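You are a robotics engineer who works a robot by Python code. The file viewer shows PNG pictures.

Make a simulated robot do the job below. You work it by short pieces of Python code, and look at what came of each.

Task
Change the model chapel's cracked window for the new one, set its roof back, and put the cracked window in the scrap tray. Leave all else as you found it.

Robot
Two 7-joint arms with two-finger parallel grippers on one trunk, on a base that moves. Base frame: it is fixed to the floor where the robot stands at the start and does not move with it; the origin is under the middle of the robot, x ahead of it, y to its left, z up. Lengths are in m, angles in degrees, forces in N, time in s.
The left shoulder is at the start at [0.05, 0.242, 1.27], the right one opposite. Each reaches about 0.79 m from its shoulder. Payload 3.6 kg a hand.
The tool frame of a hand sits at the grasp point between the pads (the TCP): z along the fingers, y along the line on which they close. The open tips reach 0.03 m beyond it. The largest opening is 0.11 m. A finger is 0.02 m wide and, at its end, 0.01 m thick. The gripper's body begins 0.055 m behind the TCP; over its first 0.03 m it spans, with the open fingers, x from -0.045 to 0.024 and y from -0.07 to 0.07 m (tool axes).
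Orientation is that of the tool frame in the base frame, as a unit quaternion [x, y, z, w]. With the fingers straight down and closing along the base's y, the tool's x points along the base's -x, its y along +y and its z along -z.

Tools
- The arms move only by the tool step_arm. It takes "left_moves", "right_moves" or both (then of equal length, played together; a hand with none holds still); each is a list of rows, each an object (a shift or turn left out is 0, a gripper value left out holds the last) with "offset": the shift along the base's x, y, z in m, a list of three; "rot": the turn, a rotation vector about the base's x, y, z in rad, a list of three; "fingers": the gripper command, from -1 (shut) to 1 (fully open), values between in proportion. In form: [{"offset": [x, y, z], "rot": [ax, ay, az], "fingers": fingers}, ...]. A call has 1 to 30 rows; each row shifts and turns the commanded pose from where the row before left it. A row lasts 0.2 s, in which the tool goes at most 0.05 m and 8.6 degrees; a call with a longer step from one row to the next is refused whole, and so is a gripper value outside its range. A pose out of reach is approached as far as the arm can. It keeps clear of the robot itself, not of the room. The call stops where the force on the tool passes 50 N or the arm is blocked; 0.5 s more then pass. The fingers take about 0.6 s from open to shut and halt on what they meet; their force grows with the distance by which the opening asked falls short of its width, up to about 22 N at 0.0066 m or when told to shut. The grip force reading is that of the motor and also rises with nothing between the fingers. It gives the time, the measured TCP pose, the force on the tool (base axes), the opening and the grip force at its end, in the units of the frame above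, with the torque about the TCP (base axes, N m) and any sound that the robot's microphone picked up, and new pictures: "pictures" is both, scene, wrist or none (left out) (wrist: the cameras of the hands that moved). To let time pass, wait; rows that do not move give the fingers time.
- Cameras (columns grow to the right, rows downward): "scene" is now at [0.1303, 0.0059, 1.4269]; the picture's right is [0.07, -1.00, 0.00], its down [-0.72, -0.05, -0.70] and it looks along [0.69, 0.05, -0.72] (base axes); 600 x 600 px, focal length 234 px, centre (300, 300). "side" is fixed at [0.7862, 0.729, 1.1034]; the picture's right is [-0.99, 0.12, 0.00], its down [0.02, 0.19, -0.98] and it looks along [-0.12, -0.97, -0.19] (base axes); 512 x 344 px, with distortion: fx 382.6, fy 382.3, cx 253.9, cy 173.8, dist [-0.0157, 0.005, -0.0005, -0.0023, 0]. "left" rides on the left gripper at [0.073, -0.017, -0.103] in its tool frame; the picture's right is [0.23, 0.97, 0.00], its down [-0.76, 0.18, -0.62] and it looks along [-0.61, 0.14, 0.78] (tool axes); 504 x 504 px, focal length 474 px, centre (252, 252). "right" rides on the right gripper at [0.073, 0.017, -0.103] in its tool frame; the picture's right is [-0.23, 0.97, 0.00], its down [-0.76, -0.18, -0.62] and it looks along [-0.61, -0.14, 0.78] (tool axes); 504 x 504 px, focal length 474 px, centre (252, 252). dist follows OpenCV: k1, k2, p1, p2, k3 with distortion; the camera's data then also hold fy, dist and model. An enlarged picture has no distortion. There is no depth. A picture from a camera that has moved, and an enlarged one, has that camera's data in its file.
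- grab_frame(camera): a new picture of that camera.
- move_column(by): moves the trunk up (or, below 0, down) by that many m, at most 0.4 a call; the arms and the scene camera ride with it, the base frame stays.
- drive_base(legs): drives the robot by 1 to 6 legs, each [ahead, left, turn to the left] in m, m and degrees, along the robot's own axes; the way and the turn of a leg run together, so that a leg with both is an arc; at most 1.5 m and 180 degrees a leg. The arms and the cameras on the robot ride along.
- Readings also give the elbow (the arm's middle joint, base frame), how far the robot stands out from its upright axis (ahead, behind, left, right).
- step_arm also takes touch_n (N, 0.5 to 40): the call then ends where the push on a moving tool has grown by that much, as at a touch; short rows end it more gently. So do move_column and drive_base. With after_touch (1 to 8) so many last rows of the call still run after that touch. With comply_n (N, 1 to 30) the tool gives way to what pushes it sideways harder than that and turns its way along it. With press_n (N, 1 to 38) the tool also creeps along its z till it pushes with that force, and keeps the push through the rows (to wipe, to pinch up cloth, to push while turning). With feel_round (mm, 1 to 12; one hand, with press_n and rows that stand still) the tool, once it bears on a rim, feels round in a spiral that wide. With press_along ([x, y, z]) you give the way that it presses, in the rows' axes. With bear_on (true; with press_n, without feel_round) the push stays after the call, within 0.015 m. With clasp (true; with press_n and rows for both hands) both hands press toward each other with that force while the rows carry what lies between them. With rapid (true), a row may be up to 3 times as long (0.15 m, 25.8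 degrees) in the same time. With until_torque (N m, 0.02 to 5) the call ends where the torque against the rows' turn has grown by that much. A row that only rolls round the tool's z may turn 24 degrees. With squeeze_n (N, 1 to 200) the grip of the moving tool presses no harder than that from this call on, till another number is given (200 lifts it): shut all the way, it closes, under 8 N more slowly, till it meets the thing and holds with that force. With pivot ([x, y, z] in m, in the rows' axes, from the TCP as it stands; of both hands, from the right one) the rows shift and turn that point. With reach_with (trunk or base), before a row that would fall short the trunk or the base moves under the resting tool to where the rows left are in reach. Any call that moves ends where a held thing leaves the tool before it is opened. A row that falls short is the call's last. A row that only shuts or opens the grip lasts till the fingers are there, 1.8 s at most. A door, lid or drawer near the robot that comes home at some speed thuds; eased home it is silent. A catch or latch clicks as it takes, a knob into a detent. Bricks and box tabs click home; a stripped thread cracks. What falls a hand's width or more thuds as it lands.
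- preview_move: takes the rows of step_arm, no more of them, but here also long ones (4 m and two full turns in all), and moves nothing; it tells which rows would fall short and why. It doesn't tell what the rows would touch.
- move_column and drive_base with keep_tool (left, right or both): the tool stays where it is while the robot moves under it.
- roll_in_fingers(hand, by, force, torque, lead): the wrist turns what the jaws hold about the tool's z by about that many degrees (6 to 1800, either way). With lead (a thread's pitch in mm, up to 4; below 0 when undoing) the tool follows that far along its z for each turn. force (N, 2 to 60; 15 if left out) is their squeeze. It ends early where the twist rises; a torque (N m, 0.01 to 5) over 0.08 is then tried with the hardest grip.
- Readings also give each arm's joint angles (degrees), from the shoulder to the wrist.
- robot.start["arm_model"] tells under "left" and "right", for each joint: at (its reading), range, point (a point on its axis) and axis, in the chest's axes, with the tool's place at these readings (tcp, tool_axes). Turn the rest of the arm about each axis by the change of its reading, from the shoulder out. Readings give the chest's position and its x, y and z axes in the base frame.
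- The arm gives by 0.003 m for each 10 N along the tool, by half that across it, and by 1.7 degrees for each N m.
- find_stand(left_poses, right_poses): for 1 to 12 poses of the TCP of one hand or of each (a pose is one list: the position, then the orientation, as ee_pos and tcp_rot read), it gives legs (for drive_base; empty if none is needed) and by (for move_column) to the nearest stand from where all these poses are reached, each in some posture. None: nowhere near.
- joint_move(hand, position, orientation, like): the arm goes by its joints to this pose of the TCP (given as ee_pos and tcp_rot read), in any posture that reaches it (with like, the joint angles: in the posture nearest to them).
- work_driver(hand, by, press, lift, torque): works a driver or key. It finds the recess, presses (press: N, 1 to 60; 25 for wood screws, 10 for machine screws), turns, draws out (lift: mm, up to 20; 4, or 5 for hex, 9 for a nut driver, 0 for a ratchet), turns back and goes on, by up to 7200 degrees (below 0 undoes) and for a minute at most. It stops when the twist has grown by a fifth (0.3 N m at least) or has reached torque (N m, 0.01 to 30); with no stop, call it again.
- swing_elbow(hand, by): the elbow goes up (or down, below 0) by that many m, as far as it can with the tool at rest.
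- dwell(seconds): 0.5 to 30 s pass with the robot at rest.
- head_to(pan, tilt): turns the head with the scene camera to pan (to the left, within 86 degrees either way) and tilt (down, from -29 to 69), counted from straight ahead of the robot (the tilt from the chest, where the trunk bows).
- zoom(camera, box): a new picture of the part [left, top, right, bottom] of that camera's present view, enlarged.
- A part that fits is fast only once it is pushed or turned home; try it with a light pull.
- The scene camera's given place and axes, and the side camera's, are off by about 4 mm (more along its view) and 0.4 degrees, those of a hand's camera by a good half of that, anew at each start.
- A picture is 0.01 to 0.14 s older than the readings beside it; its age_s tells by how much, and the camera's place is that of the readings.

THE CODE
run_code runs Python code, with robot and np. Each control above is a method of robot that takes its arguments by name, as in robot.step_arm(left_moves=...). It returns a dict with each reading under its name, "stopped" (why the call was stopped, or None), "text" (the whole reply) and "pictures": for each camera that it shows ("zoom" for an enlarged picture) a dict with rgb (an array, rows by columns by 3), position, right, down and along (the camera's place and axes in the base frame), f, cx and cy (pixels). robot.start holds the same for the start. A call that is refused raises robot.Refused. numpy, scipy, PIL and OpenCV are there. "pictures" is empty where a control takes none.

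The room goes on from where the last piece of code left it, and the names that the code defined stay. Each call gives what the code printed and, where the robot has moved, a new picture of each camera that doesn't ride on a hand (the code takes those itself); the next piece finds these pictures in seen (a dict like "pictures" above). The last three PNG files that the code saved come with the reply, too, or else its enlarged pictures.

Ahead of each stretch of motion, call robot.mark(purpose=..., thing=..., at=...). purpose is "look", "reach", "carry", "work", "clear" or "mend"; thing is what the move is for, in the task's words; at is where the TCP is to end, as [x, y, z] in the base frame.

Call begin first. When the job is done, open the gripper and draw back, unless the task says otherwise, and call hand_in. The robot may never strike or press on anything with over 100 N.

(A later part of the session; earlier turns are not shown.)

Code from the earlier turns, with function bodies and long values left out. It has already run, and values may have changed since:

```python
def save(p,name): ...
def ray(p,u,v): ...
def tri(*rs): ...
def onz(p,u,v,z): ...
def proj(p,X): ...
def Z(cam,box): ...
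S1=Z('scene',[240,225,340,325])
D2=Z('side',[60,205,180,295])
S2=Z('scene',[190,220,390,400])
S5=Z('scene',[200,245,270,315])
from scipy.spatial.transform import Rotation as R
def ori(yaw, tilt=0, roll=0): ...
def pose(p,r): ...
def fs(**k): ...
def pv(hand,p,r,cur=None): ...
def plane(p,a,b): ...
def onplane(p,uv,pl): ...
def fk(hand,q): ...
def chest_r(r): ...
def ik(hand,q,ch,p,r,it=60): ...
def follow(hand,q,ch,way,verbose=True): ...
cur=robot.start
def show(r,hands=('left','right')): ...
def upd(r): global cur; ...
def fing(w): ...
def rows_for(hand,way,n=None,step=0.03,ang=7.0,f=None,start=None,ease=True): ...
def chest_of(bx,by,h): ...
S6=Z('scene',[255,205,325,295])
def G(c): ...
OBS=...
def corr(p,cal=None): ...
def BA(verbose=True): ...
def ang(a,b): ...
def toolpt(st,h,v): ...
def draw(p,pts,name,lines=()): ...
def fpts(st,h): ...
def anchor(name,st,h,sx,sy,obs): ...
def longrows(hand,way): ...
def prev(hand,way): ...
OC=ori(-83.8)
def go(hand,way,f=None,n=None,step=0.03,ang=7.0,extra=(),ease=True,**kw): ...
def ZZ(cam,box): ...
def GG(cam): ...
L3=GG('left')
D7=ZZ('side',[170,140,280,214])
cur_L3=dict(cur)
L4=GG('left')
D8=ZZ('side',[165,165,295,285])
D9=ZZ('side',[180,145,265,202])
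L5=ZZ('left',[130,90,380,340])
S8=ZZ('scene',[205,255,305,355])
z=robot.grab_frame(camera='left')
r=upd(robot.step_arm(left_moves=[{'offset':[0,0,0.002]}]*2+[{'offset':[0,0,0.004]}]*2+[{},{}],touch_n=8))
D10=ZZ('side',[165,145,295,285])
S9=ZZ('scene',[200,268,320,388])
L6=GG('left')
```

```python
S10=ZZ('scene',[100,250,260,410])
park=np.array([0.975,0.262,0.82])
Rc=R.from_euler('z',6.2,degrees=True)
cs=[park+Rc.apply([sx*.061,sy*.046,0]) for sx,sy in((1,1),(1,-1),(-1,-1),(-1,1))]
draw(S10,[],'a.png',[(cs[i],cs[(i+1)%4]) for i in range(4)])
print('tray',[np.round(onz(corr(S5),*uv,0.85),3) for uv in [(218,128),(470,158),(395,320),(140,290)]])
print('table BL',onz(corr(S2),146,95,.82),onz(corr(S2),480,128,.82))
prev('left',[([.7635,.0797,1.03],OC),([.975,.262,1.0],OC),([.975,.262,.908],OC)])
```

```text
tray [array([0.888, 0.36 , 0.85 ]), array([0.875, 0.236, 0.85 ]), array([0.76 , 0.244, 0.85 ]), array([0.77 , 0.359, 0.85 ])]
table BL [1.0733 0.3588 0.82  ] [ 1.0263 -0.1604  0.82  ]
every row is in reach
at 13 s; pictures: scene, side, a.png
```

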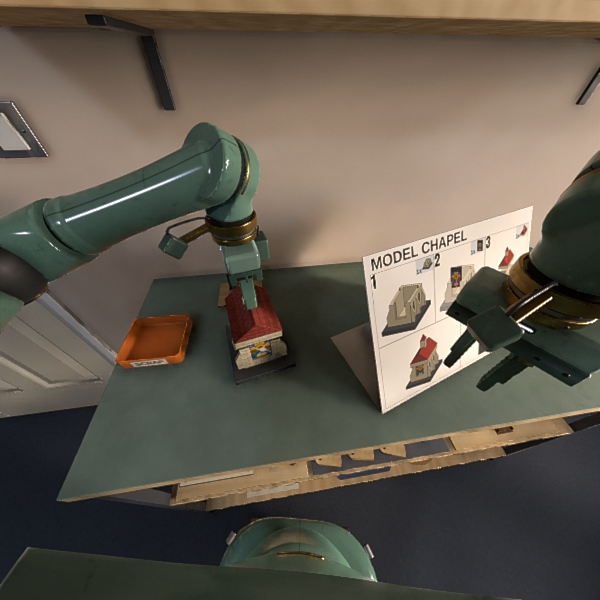

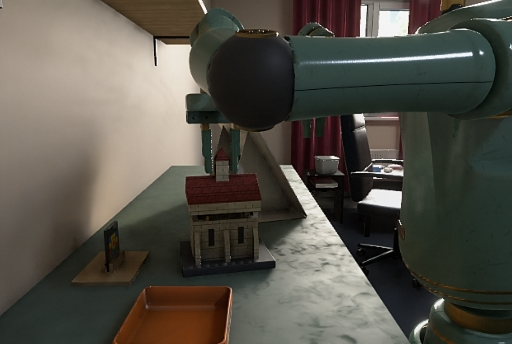

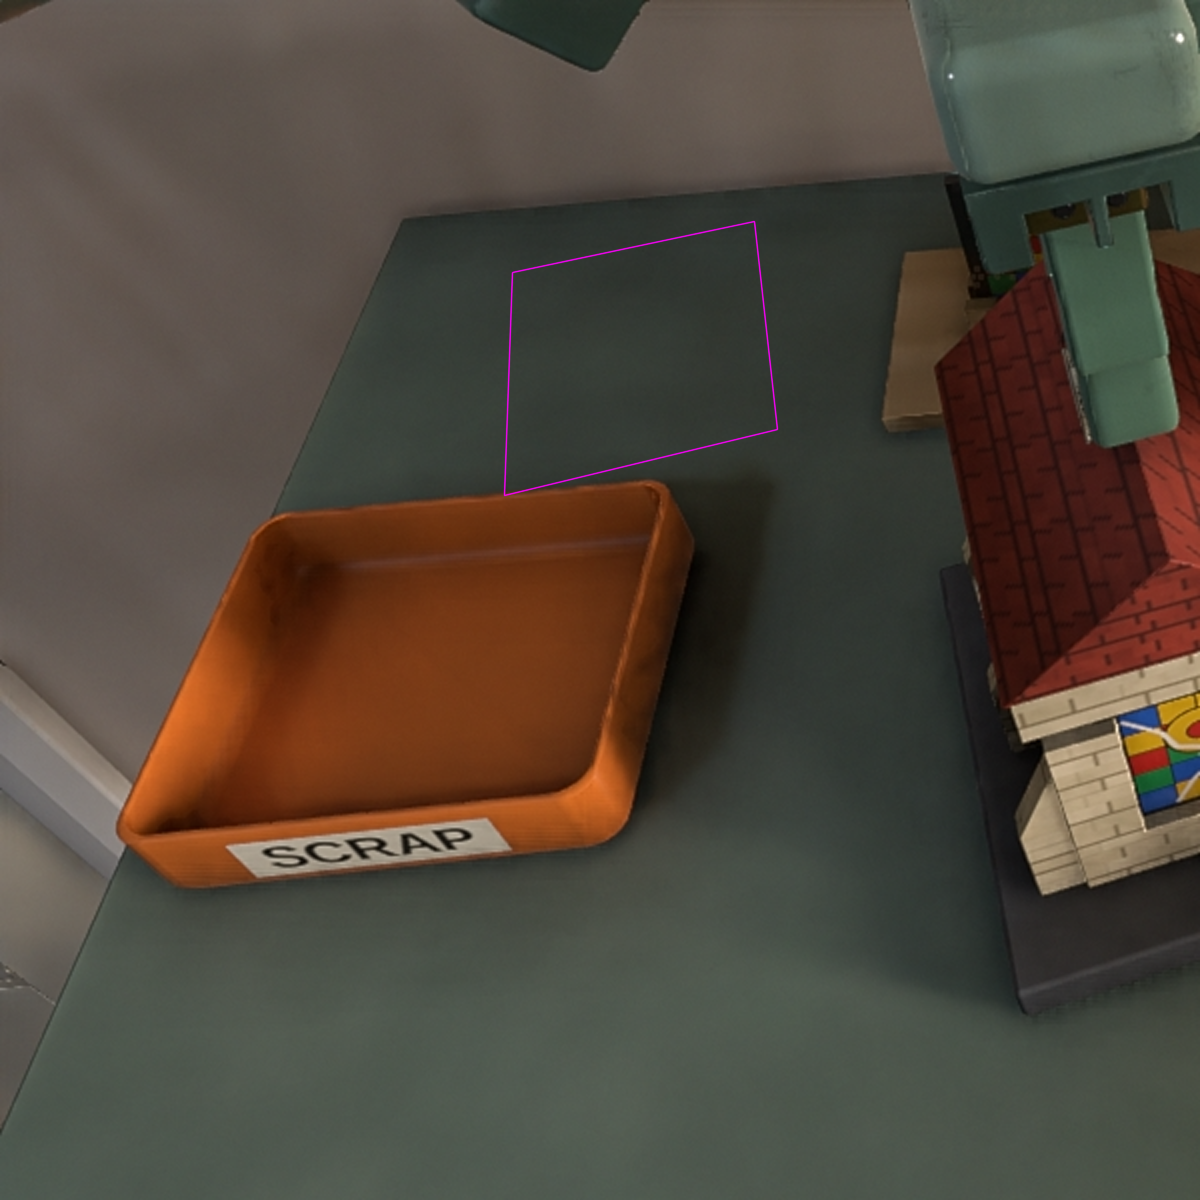

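```python
OP=ori(-92)
robot.mark(purpose='carry',thing="chapel's roof",at=[0.970,0.262,0.911])
go('left',[([.7635,.0797,1.028],OC),([.775,.095,1.034],OC),([.90,.225,1.015],ori(-89)),([.962,.260,.975],OP),([.970,.262,.95],OP),([.970,.262,.922],OP)],step=0.022)
L7=GG('left');save(L7,'a.png')
S11=ZZ('scene',[200,268,320,388]);save(S11,'b.png')
D11=ZZ('side',[165,185,295,285]);save(D11,'c.png')
```

```text
t 17.8 stopped None
left [0.9714, 0.262, 0.924] ypr [-91.62   0.24   0.08] F [0.0, -0.5, -2.7] T [0.05, -0.03, 0.02] w 0.033 17.2 q [79.8, 36.4, -50.6, 61.3, 108.7, -130.1, -11.0] el [0.7213, 0.3959, 1.0593]
left joints allow a turn about the tool's z of : [160.0, -190.0]
at 18 s; pictures: scene, side, a.png, b.png, c.png
```

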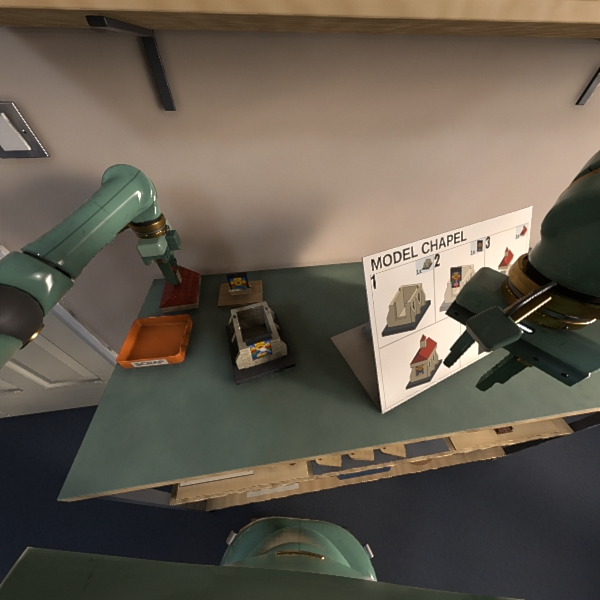

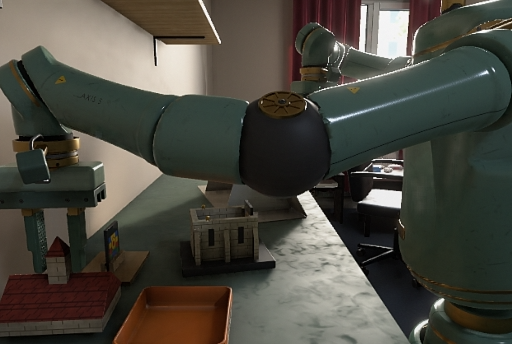

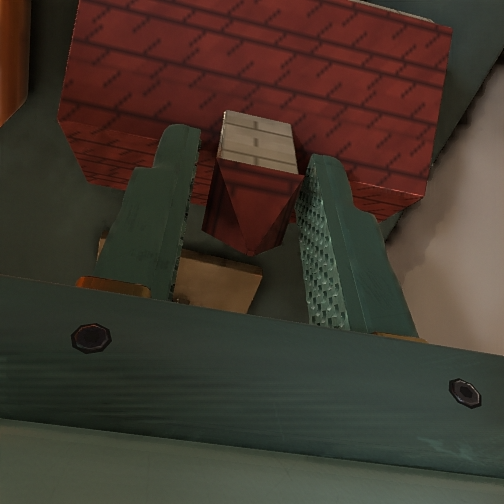

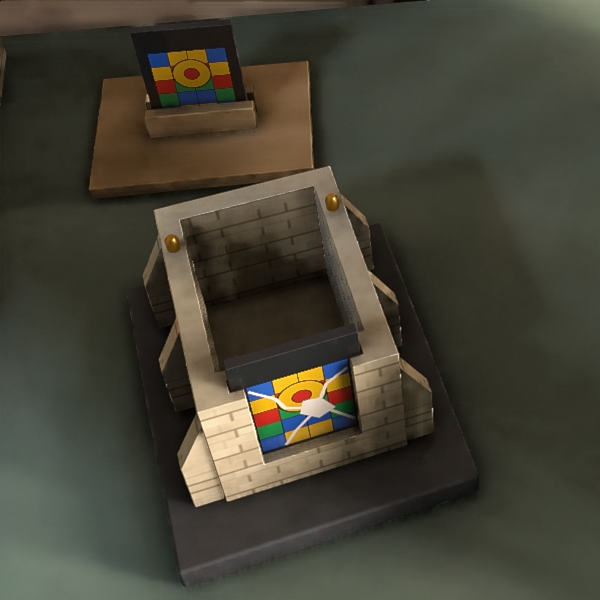

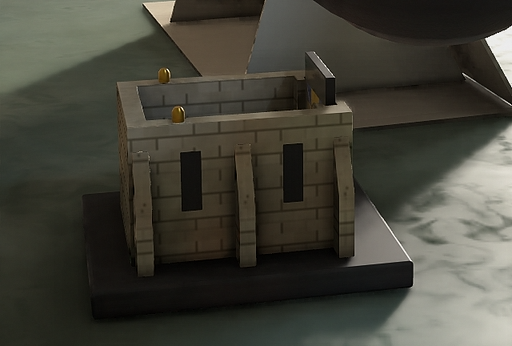

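```python
r=upd(robot.step_arm(left_moves=[{'offset':[0,0,-0.004]}]*2+[{'offset':[0,0,-0.0015]}]*6,touch_n=3));show(r,('left',))
roof_park=dict(cur)
L8=GG('left')
S12=ZZ('scene',[226,298,296,368]);save(S12,'a.png')
D12=ZZ('side',[184,192,270,250]);save(D12,'b.png')
S13=ZZ('scene',[212,262,268,318]);save(S13,'c.png')
```

```text
t 19.9 stopped stopped in row 8 (left hand): the force on the tool changed by as much as was asked; the commanded pose now lies on the row's line, as far along as the tool got
left [0.9709, 0.262, 0.9117] ypr [-91.62   0.24   0.08] F [0.8, 0.6, -3.2] T [0.02, -0.02, -0.01] w 0.033 17.1 q [78.3, 36.4, -50.3, 61.4, 106.9, -128.2, -12.3] el [0.719, 0.397, 1.0554]
left joints allow a turn about the tool's z of : [160.0, -190.0]
stopped in row 8 (left hand) : the force on the tool changed by as much as was asked; the commanded pose now lies on the row's line, as far along as the tool got
at 20 s; pictures: scene, side, a.png, b.png, c.png
```

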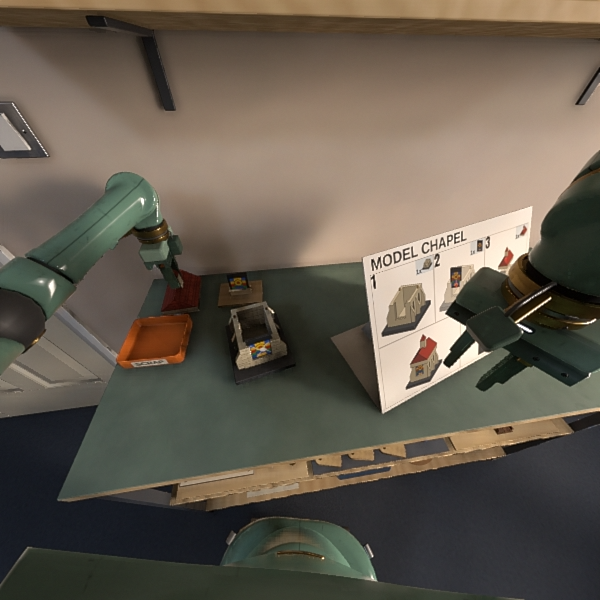

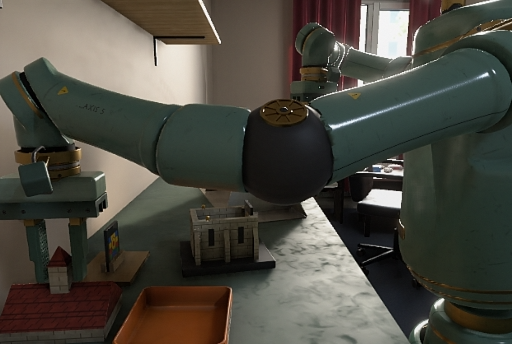

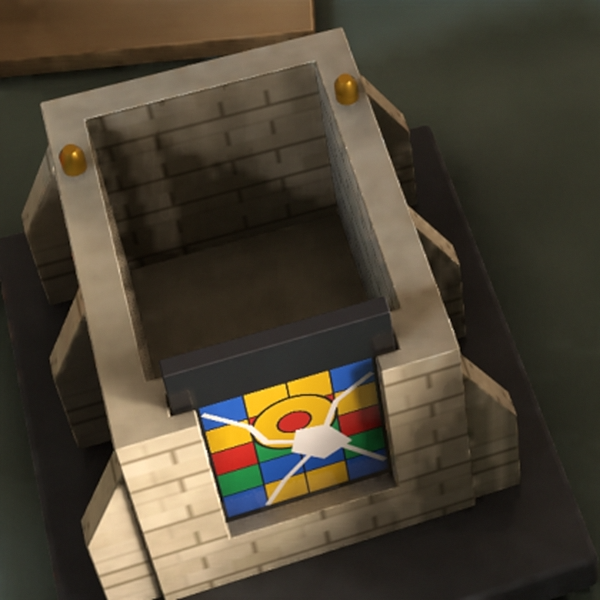

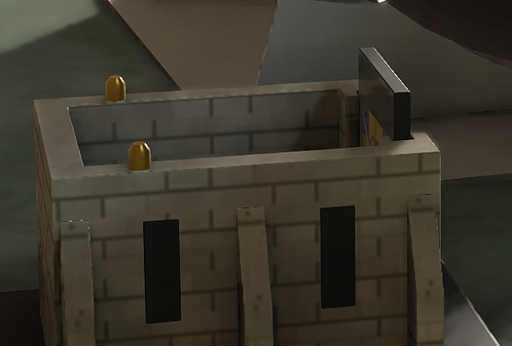

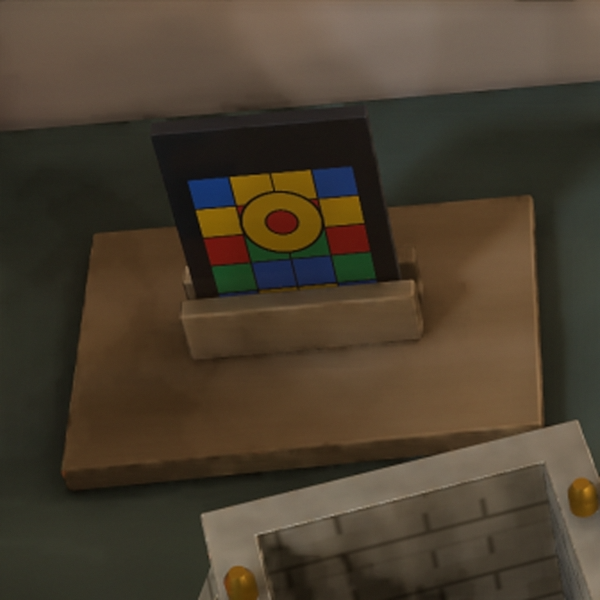

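```python
OBS.update({
'cwBL':[(S12,160,360),(D12,394,93)],'cwFL':[(S12,163,377),(D12,410,92)],
'cwBR':[(S12,383,297),(D12,359,48)],'cwFR':[(S12,389,312),(D12,374,47)],
'wFL':[(S12,115,448),(D12,440,151)],'wBL':[(S12,41,102),(D12,51,179),(S13,201,514)],'wBR':[(S12,342,28),(D12,33,99),(S13,578,421)],
'pegL':[(S12,70,150),(D12,139,142)],'pegR':[(S12,346,78),(D12,115,76)]})
OBS['nwFL']=[(S1,252,118),(D2,206,97),(S13,153,136),(S6,223,100)]
OBS['nwFR']=[(S1,328,125),(D2,246,60),(S13,366,117),(S6,320,107)]
OBS['nwBL']=[(D2,193,97),(S13,153,122)]
OBS['holFL'].append((S13,62,473));OBS['holBL'].append((S13,94,233));OBS['holBR'].append((S13,533,196))
for k,uv in {'tip':(513,514),'capFL':(445,321),'capBL':(620,355),'capFR':(413,466),'twFL':(461,223),'twBL':(591,252),'eaveBL':(914,60),'ridgeF':(123,240),'ridgeB':(858,397)}.items(): OBS[k].append((L3,uv[0]/2,uv[1]/2))
anchor('f3pp',cur_L3,'left',1,1,[(D7,171,194),(L3,346,160.5)])
anchor('f3pm',cur_L3,'left',1,-1,[(D7,324,185.5),(L3,164.5,121.5)])
P=BA()
cwc=sum(P[k] for k in('cwBL','cwFL','cwBR','cwFR'))/4
print(cwc,ang('cwFR','cwFL'),ang('cwBR','cwBL'),ang('wFL','wBL'),ang('wBR','wBL'),ang('pegR','pegL'),ang('nwFR','nwFL'),ang('ridgeF','ridgeB'),(P['ridgeF']+P['ridgeB'])/2)
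prev('right',[([.57,0.0,1.03],ori(-72)),([.66,.065,1.0],OC),([.713,.074,.97],OC),([.713,.074,.935],OC),([.713,.074,1.02],OC),([.58,0.0,1.03],ori(-75)),([.53,-.15,1.04],ori(-70))])
follow('right',cur['right_joint angles'],chest_r(cur),[('a',[.57,0.0,1.03],ori(-72)),('b',[.66,.065,1.0],OC),('c',[.713,.074,.97],OC),('d',[.713,.074,.935],OC)])
```

```text
tip [0.7636 0.0801 1.0082] [1.  0.1 0.6 1.  1.6 0.1]
eaveFL [0.6981 0.1185 0.9222] [1.2 0.7 0.3 0.5 0.8 0.8]
eaveFR [0.7083 0.0282 0.9217] [0.8 0.2 0.2]
eaveBL [0.82   0.1317 0.9214] [0.4 0.8 0.7 0.5 1.  0.3]
ridgeF [0.7031 0.0733 0.9591] [0.7 0.7 0.2 0.6 0.5 0.8]
ridgeB [0.8244 0.0862 0.959 ] [0.2 0.5 0.1 0.5 0.4]
capFL [0.7509 0.0906 0.9858] [0.4 0.3 0.4 0.3 0. ]
capFR [0.7532 0.0665 0.9858] [0.2 0.2 0.3 0.4]
capBL [0.7741 0.0932 0.9855] [0.9 1.3 0.3]
twFL [0.7519 0.0898 0.9506] [0.5 0.1 0.4 0.4 0.2]
twBL [0.7735 0.0917 0.9503] [0.1 0.3 0.4]
holFL [0.9087 0.1716 0.8267] [0.3 0.1 0.3 0.8 0.2]
holBL [0.9988 0.163  0.827 ] [0.2 0.3 0.4 1.8 0.2]
holBR [0.9874 0.0428 0.8261] [1.  0.1 0.3 0.2]
nwFL [0.948  0.1331 0.8971] [0.7 0.3 0.2 0.6]
nwFR [0.9437 0.0817 0.8968] [0.4 0.5 0.2 0.5]
f1pp [0.7525 0.1842 1.0199] [0.3 0.5]
f1pm [0.7015 0.1588 1.0199] [0.2 0.3]
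f1mm [0.7104 0.1409 1.0199] [0.1]
f1mp [0.7614 0.1663 1.0199] [0.1]
baseFLb [0.677  0.1363 0.82  ] [0.9 0.5 0.2 0.1]
skirtFL [0.6994 0.1183 0.9038] [0.5 0.5 0.3]
holFLb [0.9089 0.172  0.8198] [0.1 0.6 0.9]
cwBL [0.716  0.1006 0.9172] [0.1 0.1]
cwFL [0.7113 0.1003 0.9172] [0.1 0.1]
cwBR [0.7214 0.0495 0.9171] [0. 0.]
cwFR [0.7167 0.0488 0.9172] [0.1 0.1]
wFL [0.7044 0.1137 0.9035] [0.1 0.2]
wBL [0.8139 0.1257 0.9032] [0.1 0.1 0.1]
wBR [0.8223 0.0459 0.9031] [0.1 0.1 0.1]
pegL [0.7895 0.1181 0.9104] [0.3 0.3]
pegR [0.7972 0.0478 0.9103] [0.1 0.1]
nwBL [0.9533 0.1329 0.8975] [0. 0.]
f3pp [0.7896 0.0915 0.9633] [0.1 0.3]
f3pm [0.7329 0.0856 0.9635] [0.3 0.6]
{'scene': array([ 2.67,  0.19,  1.42, -0.18,  0.21, -0.31]), 'side': array([ 0.9 ,  1.3 , -3.9 , -0.21, -0.16, -0.03]), 'left': array([-0.11,  2.39,  1.42,  0.03,  0.39,  0.1 ]), 'right': array([-0.,  0.,  0.,  0.,  0.,  0.])}
[0.7164 0.0748 0.9172] (np.float64(96.02282804868979), np.float64(0.05179511487062077)) (np.float64(95.98791671577736), np.float64(0.05142538680875203)) (np.float64(6.228482449819382), np.float64(0.11013740254431684)) (np.float64(96.0039710942014), np.float64(0.08018602282460523)) (np.float64(96.19923681850196), np.float64(0.07066702584650843)) (np.float64(85.21229333711693), np.float64(0.05161240307288632)) (np.float64(6.074077078722683), np.float64(0.1219906513207433)) [0.7637 0.0798 0.9591]
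every row is in reach
  right a [ 118   16  -88  124 -106  105  -51] err 0.000 elbow [ 0.54 -0.29  1.23]
  right b [ 114    1  -93   98 -109  103  -49] err 0.000 elbow [ 0.58 -0.21  1.21]
  right c [ 111   -5  -97   84 -110  100  -58] err 0.000 elbow [ 0.59 -0.18  1.19]
  right d [ 107   -5  -99   84 -112   97  -56] err 0.000 elbow [ 0.59 -0.18  1.17]
at 20 s; pictures: scene, side
```

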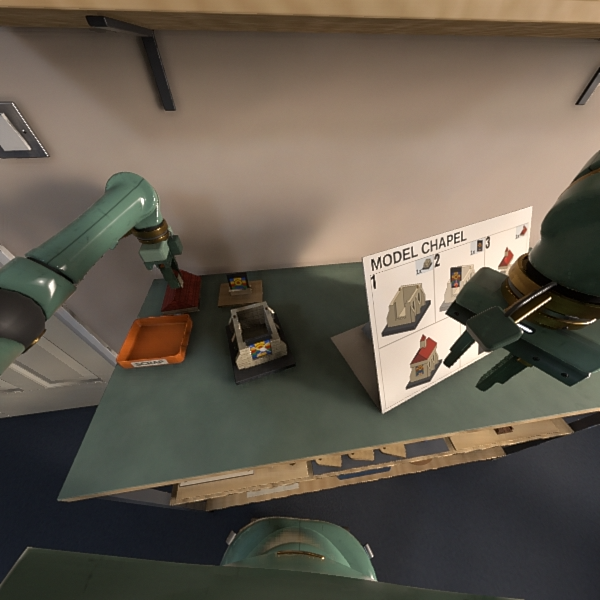

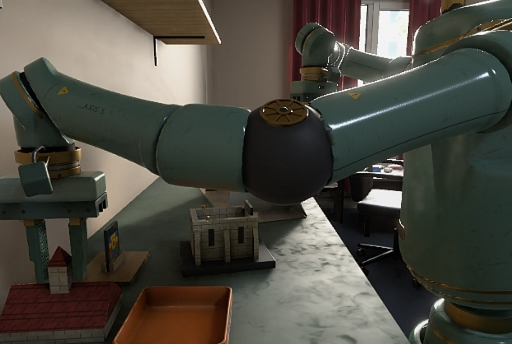

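```python
OC=ori(-83.9);ON=ori(-95.0)
robot.mark(purpose='clear',thing="chapel's roof",at=[0.971,0.262,0.911])
r=upd(robot.step_arm(left_moves=[{'offset':[0,0,-0.0008]},{'fingers':fing(0.05)}]));show(r,('left',))
roof_rel=dict(cur);L9=GG('left')
nwc=(P['nwFL']+P['nwFR'])/2+ON.apply([0,0.0025,0]);print(nwc)
lm=rows_for('left',[([.970,.25,.935],ori(-92)),([.966,.215,.962],ori(-92.5)),([nwc[0],nwc[1]+0.02,.965],ON)],n=13)
for row in lm[7:]:row['fingers']=fing(0.03)
rm=rows_for('right',[([.565,-.01,1.035],ori(-72)),([.655,.062,1.01],ori(-81)),([cwc[0],cwc[1],.975],OC)],n=13)
p=robot.preview_move(left_moves=lm,right_moves=rm);print(p['text'])
if 'every row' in p['text']:
    robot.mark(purpose='reach',thing="cracked window",at=[float(cwc[0]),float(cwc[1]),0.934])
    r=upd(robot.step_arm(left_moves=lm,right_moves=rm));show(r)
    cur_R1=dict(cur)
    R1=GG('right');draw(R1,[P[k] for k in('cwBL','cwFL','cwBR','cwFR','wFL','wBL','wBR','pegL','pegR')]+fpts(cur,'right'),'a.png')
    L10=GG('left');draw(L10,[P[k] for k in('nwBL','nwFL','nwFR','holFL','holBL','holBR')]+fpts(cur,'left'),'b.png')
```

```text
t 20.7 stopped None
left [0.9708, 0.2629, 0.9095] ypr [-91.78   0.16  -0.  ] F [0.2, 0.3, -0.1] T [0.03, 0.02, 0.05] w 0.05 0.0 q [78.2, 36.2, -50.3, 61.1, 106.7, -128.0, -12.6] el [0.7198, 0.3966, 1.0524]
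left joints allow a turn about the tool's z of : [160.0, -190.0]
[0.9484 0.1072 0.897 ]
every row is in reach
t 23.8 stopped None
left [0.9475, 0.1252, 0.9648] ypr [-94.78  -0.08  -0.08] F [-0.1, -0.4, 0.2] T [0.0, -0.02, -0.02] w 0.0301 0.1 q [88.4, 21.7, -57.6, 57.7, 114.6, -134.6, 2.5] el [0.7379, 0.3133, 1.0883]
right [0.7172, 0.0752, 0.9753] ypr [-84.16   0.09  -0.08] F [-0.5, 0.1, -1.2] T [0.02, 0.0, -0.02] w 0.0307 0.1 q [111.9, -5.5, -97.3, 82.3, -108.9, 100.1, -58.4] el [0.5856, -0.1805, 1.1962]
left joints allow a turn about the tool's z of : [180.0, -180.0]
right joints allow a turn about the tool's z of : [250.0, -110.0]
at 24 s; pictures: scene, side, a.png, b.png
```

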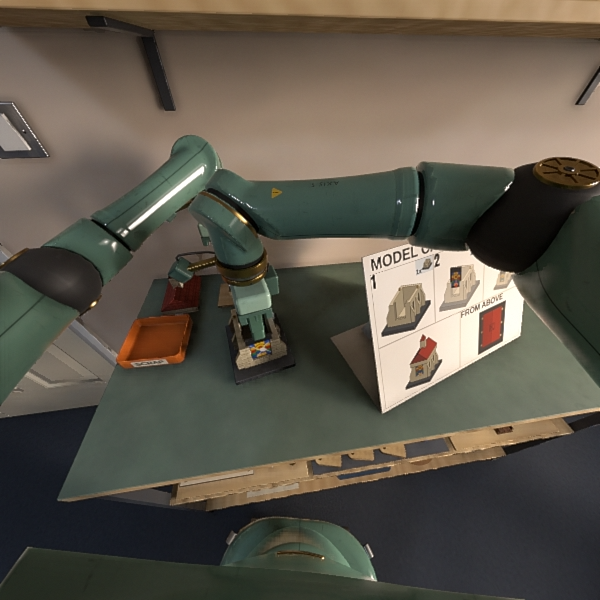

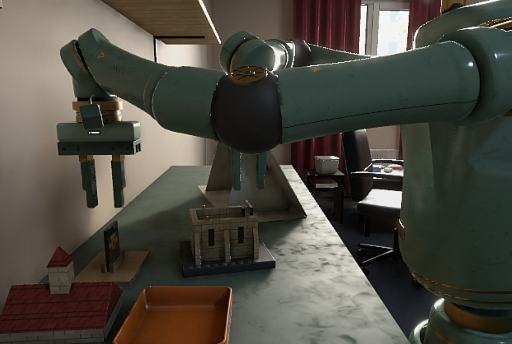

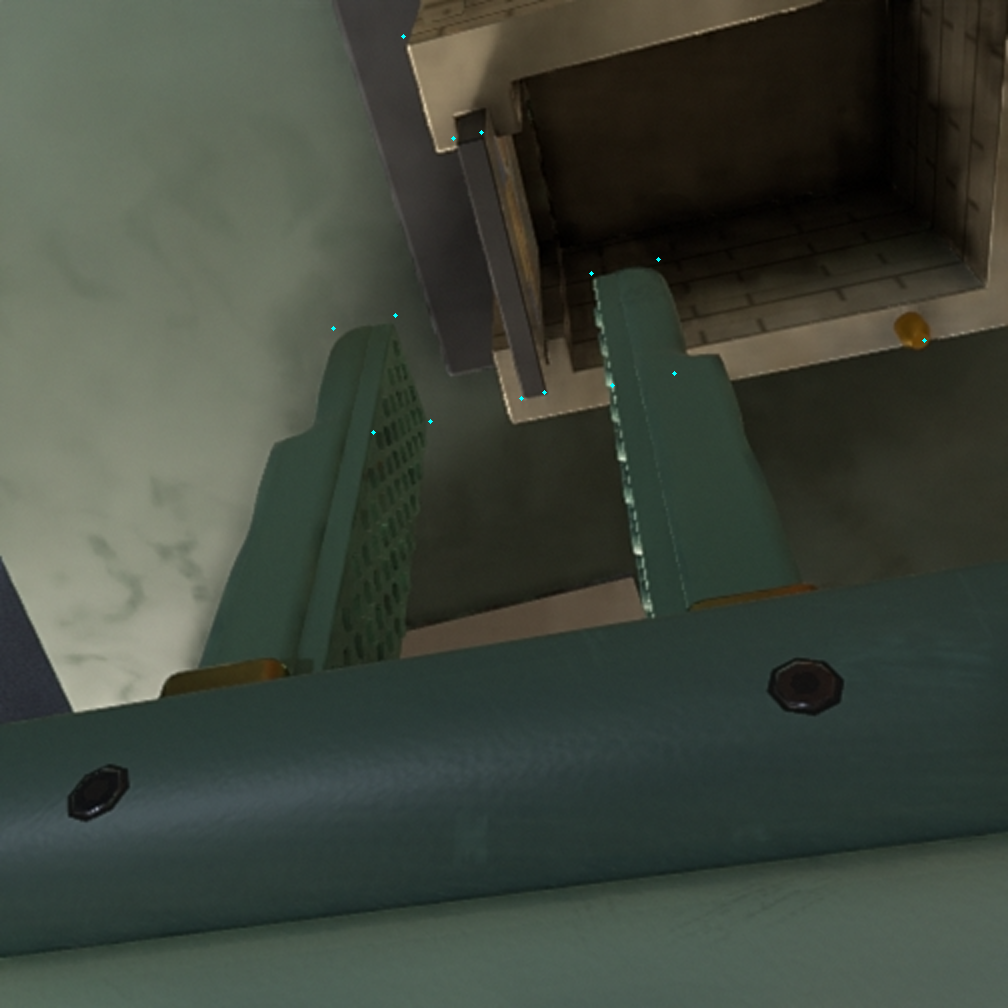

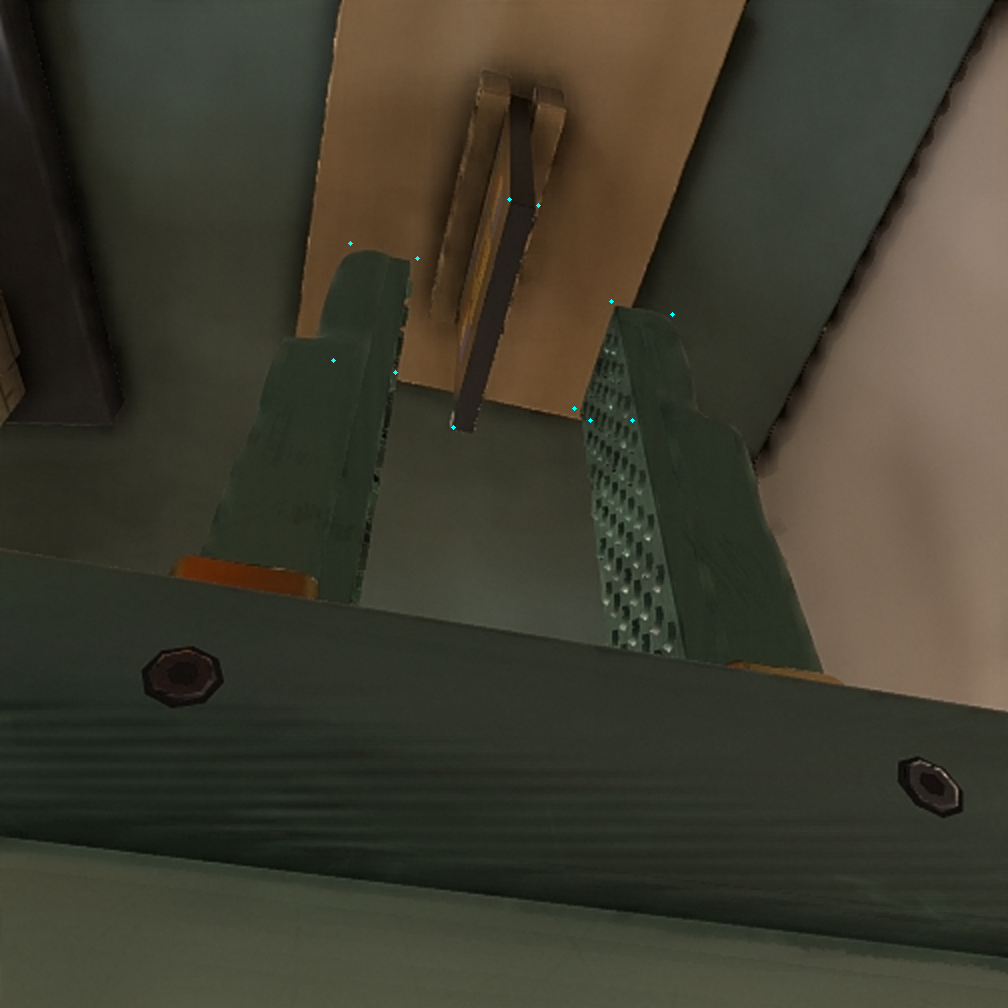

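```python
for k,uv in {'cwFL':(456,143),'cwBL':(485,137),'cwFR':(522,400),'cwBR':(546,395),'wFL':(406,44)}.items(): OBS[k].append((R1,uv[0]/2,uv[1]/2))
OBS['wFR']=[(R1,513/2,422/2),(S12,459,349)]
for k,uv in {'nwFL':(510,201),'nwBL':(536,206),'nwFR':(451,429)}.items(): OBS[k].append((L10,uv[0]/2,uv[1]/2))
anchor('r1pm',cur_R1,'right',1,-1,[(R1,391/2,324/2)])
anchor('r1pp',cur_R1,'right',1,1,[(R1,598/2,277/2)])
import io,contextlib
with contextlib.redirect_stdout(io.StringIO()) as buf: P=BA()
print('\n'.join(l for l in buf.getvalue().split('\n') if l[:2] in('cw','nw','wF','r1',"{'")))
cwc=sum(P[k] for k in('cwBL','cwFL','cwBR','cwFR'))/4;print(cwc,ang('cwFR','cwFL'),ang('cwBR','cwBL'),ang('wFR','wFL'),ang('nwFR','nwFL'))
go('right',[([cwc[0],cwc[1],.9335],OC)],step=0.014,f=fing(0.016))
R2=ZZ('right',[130,0,380,250]);draw(R2,[P[k] for k in('cwBL','cwFL','cwBR','cwFR','wFL','wFR')]+fpts(cur,'right'),'a.png')
D13=ZZ('side',[205,175,290,232]);draw(D13,fpts(cur,'right'),'b.png')
```

```text
nwFL [0.9481 0.1331 0.8973] [0.7 0.3 0.1 0.6 0.2]
nwFR [0.9435 0.0817 0.8972] [0.4 0.6 0.3 0.5 0.3]
cwBL [0.7163 0.1008 0.9172] [0.1 0.1 0.3]
cwFL [0.7115 0.1004 0.9172] [0.1 0.1 0.1]
cwBR [0.7215 0.0496 0.9172] [0.  0.  0.1]
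cwFR [0.7168 0.049  0.9172] [0.1 0.1 0.1]
wFL [0.7045 0.1137 0.9036] [0.1 0.2 0.1]
nwBL [0.9531 0.1329 0.8978] [0.1 0.  0.1]
wFR [0.7133 0.0342 0.9025] [0.2 0.1]
r1pm [0.6997 0.0835 0.9453] [0.4]
r1pp [0.7326 0.0869 0.9453] [0.3]
{'scene': array([ 2.45,  0.39,  1.7 , -0.16,  0.22, -0.29]), 'side': array([ 0.87,  1.14, -3.32, -0.23, -0.16,  0.01]), 'left': array([-0.12,  2.34,  1.44,  0.03,  0.4 ,  0.11]), 'right': array([-0.23, -0.53, -1.26,  0.01, -0.01, -0.  ])}
[0.7165 0.0749 0.9172] (np.float64(95.92569416681958), np.float64(0.051749625389785656)) (np.float64(95.87193415957482), np.float64(0.05143452717725028)) (np.float64(96.31390504759892), np.float64(0.08000149070622171)) (np.float64(84.9053823796715), np.float64(0.051619126346332644))
t 25.7 stopped None
right [0.7142, 0.0756, 0.9332] ypr [-83.68  -0.02   0.32] F [0.1, 0.2, 1.0] T [-0.01, 0.02, -0.02] w 0.0157 0.1 q [107.6, -5.6, -100.0, 83.4, -111.5, 96.0, -55.6] el [0.5884, -0.1799, 1.1694]
right joints allow a turn about the tool's z of : [250.0, -110.0]
at 26 s; pictures: scene, side, a.png, b.png
```

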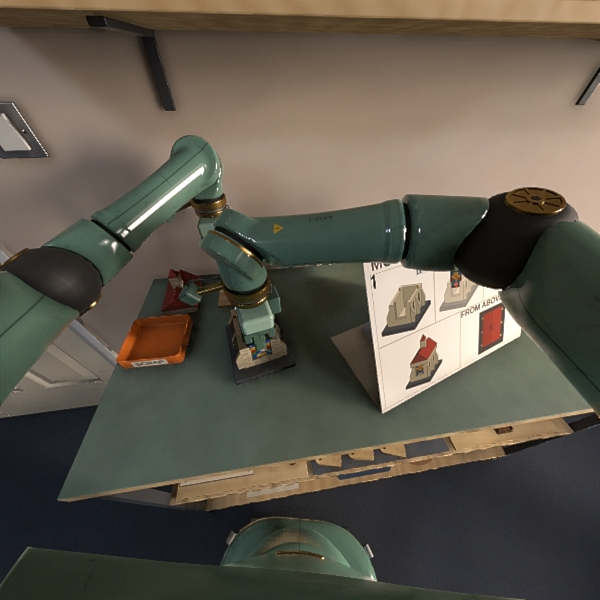

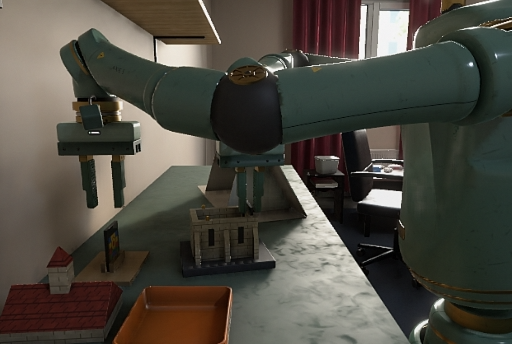

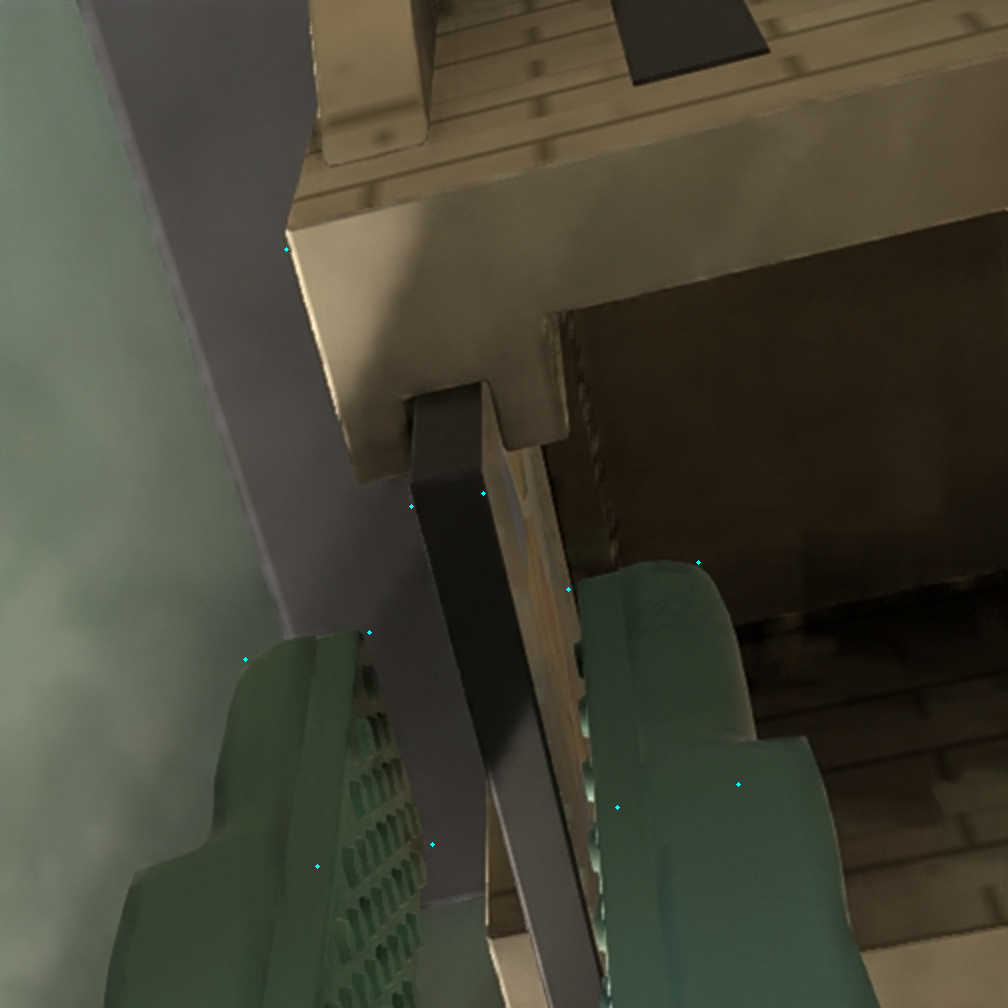

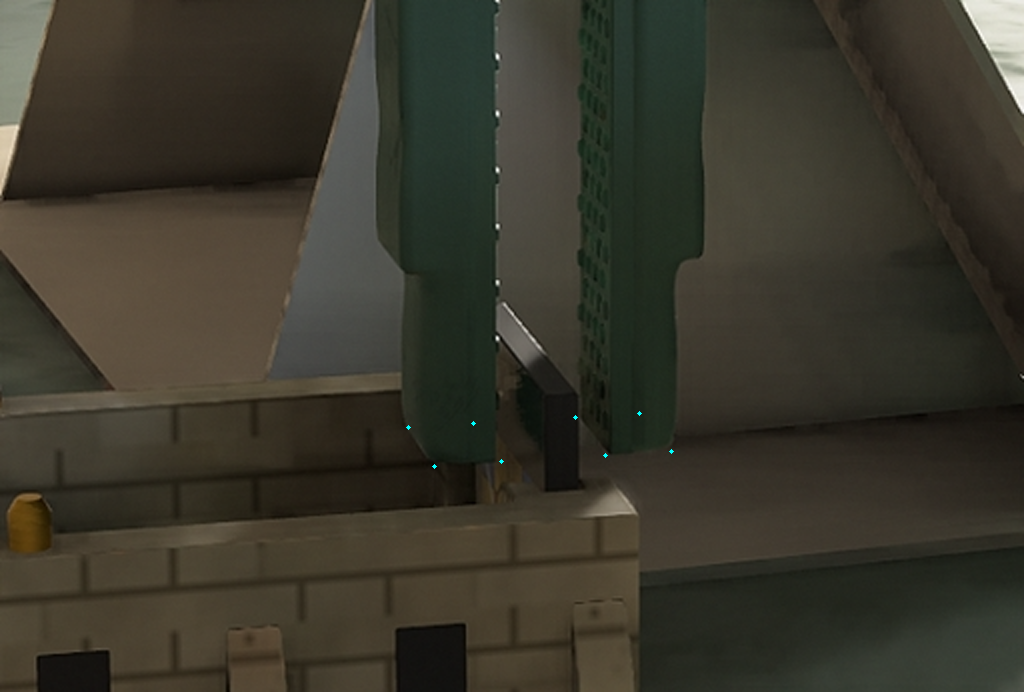

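```python
cur_R2=dict(cur)
r=upd(robot.step_arm(right_moves=[{'offset':[0.002,0,0]},{'fingers':-1},{},{}],squeeze_n=14,comply_n=2));show(r,('right',))
cw_grip=dict(cur)
R3=ZZ('right',[130,0,380,250]);draw(R3,[P[k] for k in('cwBL','cwFL','cwBR','cwFR','wFL','wFR')]+fpts(cur,'right'),'a.png')
D14=ZZ('side',[205,175,290,232]);draw(D14,fpts(cur,'right'),'b.png')
```

```text
t 27.0 stopped None
right [0.7173, 0.0741, 0.9332] ypr [-83.68  -0.01   0.16] F [0.5, 0.3, 0.6] T [-0.01, -0.05, -0.01] w 0.0041 13.4 q [107.6, -5.7, -100.1, 82.9, -111.4, 96.0, -56.0] el [0.5884, -0.1799, 1.1694]
left_mean force : [-0.29, -0.17, 0.19]
right_mean force : [0.71, 0.22, 0.1]
right joints allow a turn about the tool's z of : [250.0, -110.0]
at 27 s; pictures: scene, side, a.png, b.png
```

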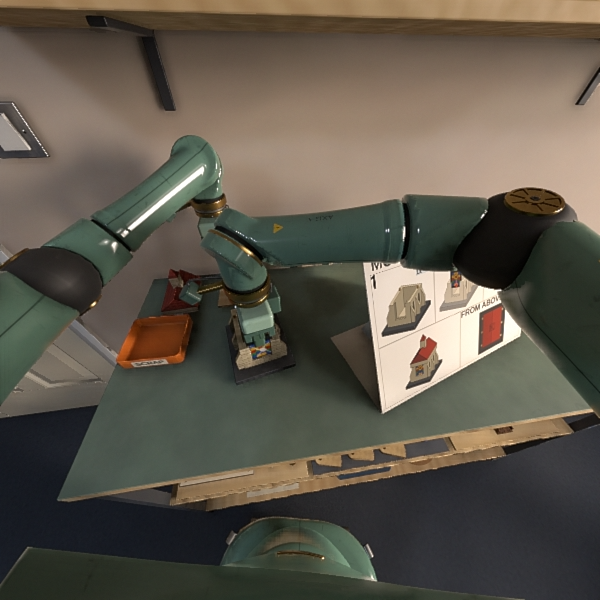

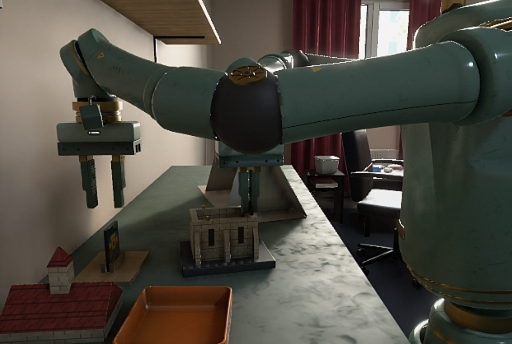

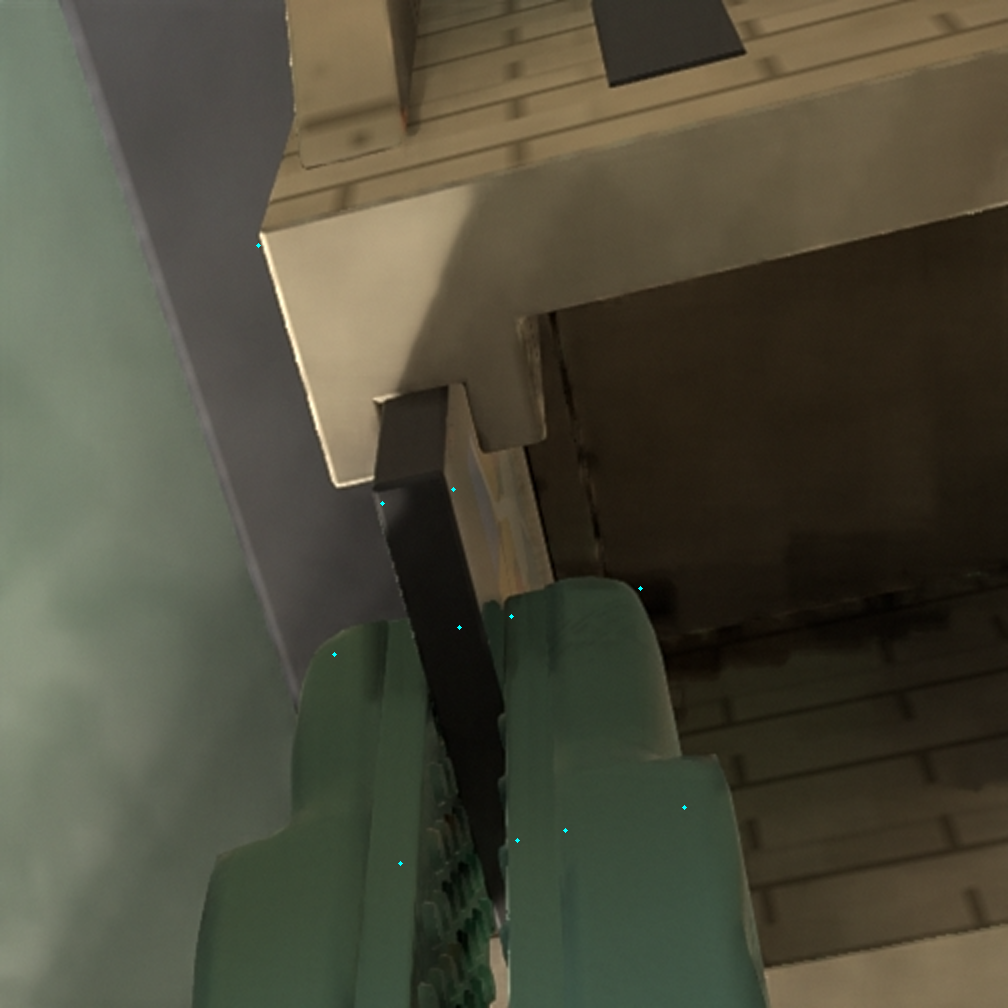

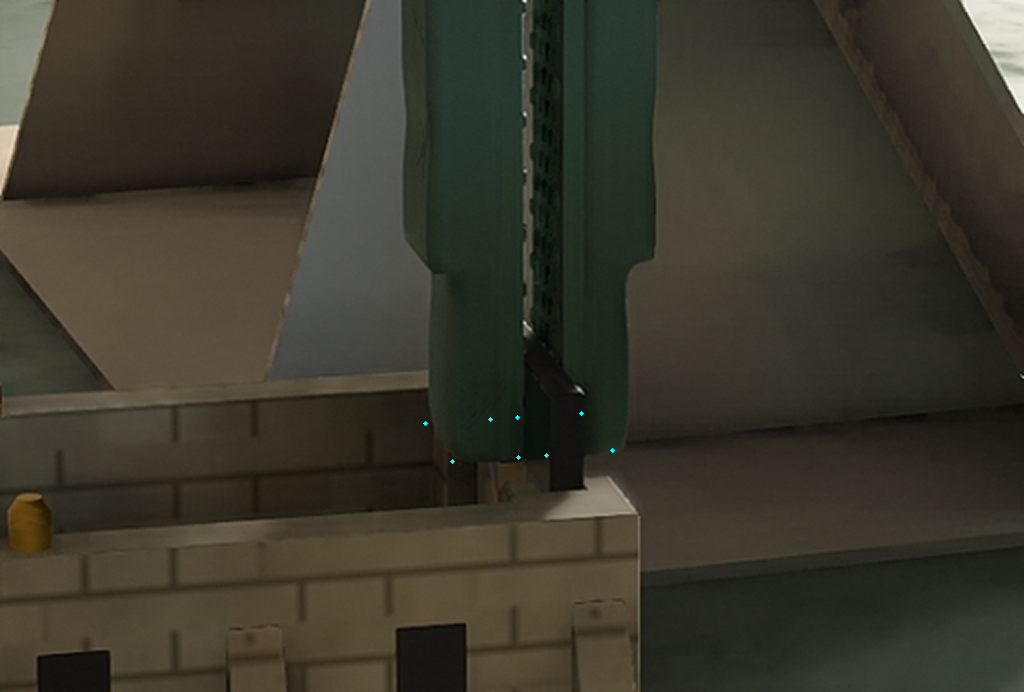

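```python
robot.mark(purpose='work',thing="cracked window",at=[0.7165,0.075,1.008])
r=upd(robot.step_arm(right_moves=[{'offset':[0,0,0.005]}]*15,touch_n=5));show(r,('right',))
R4=GG('right');save(R4,'a.png')
D15=ZZ('side',[175,160,295,280]);save(D15,'b.png')
S14=ZZ('scene',[210,275,310,375]);save(S14,'c.png')
```

```text
t 30.4 stopped None
right [0.7159, 0.0757, 1.0079] ypr [-83.68  -0.01   0.16] F [-0.6, 0.0, -0.9] T [0.02, -0.03, 0.0] w 0.0041 13.5 q [116.0, -5.4, -96.0, 81.8, -106.2, 102.5, -60.6] el [0.5793, -0.1836, 1.2198]
right joints allow a turn about the tool's z of : [260.0, -110.0]
at 30 s; pictures: scene, side, a.png, b.png, c.png
```

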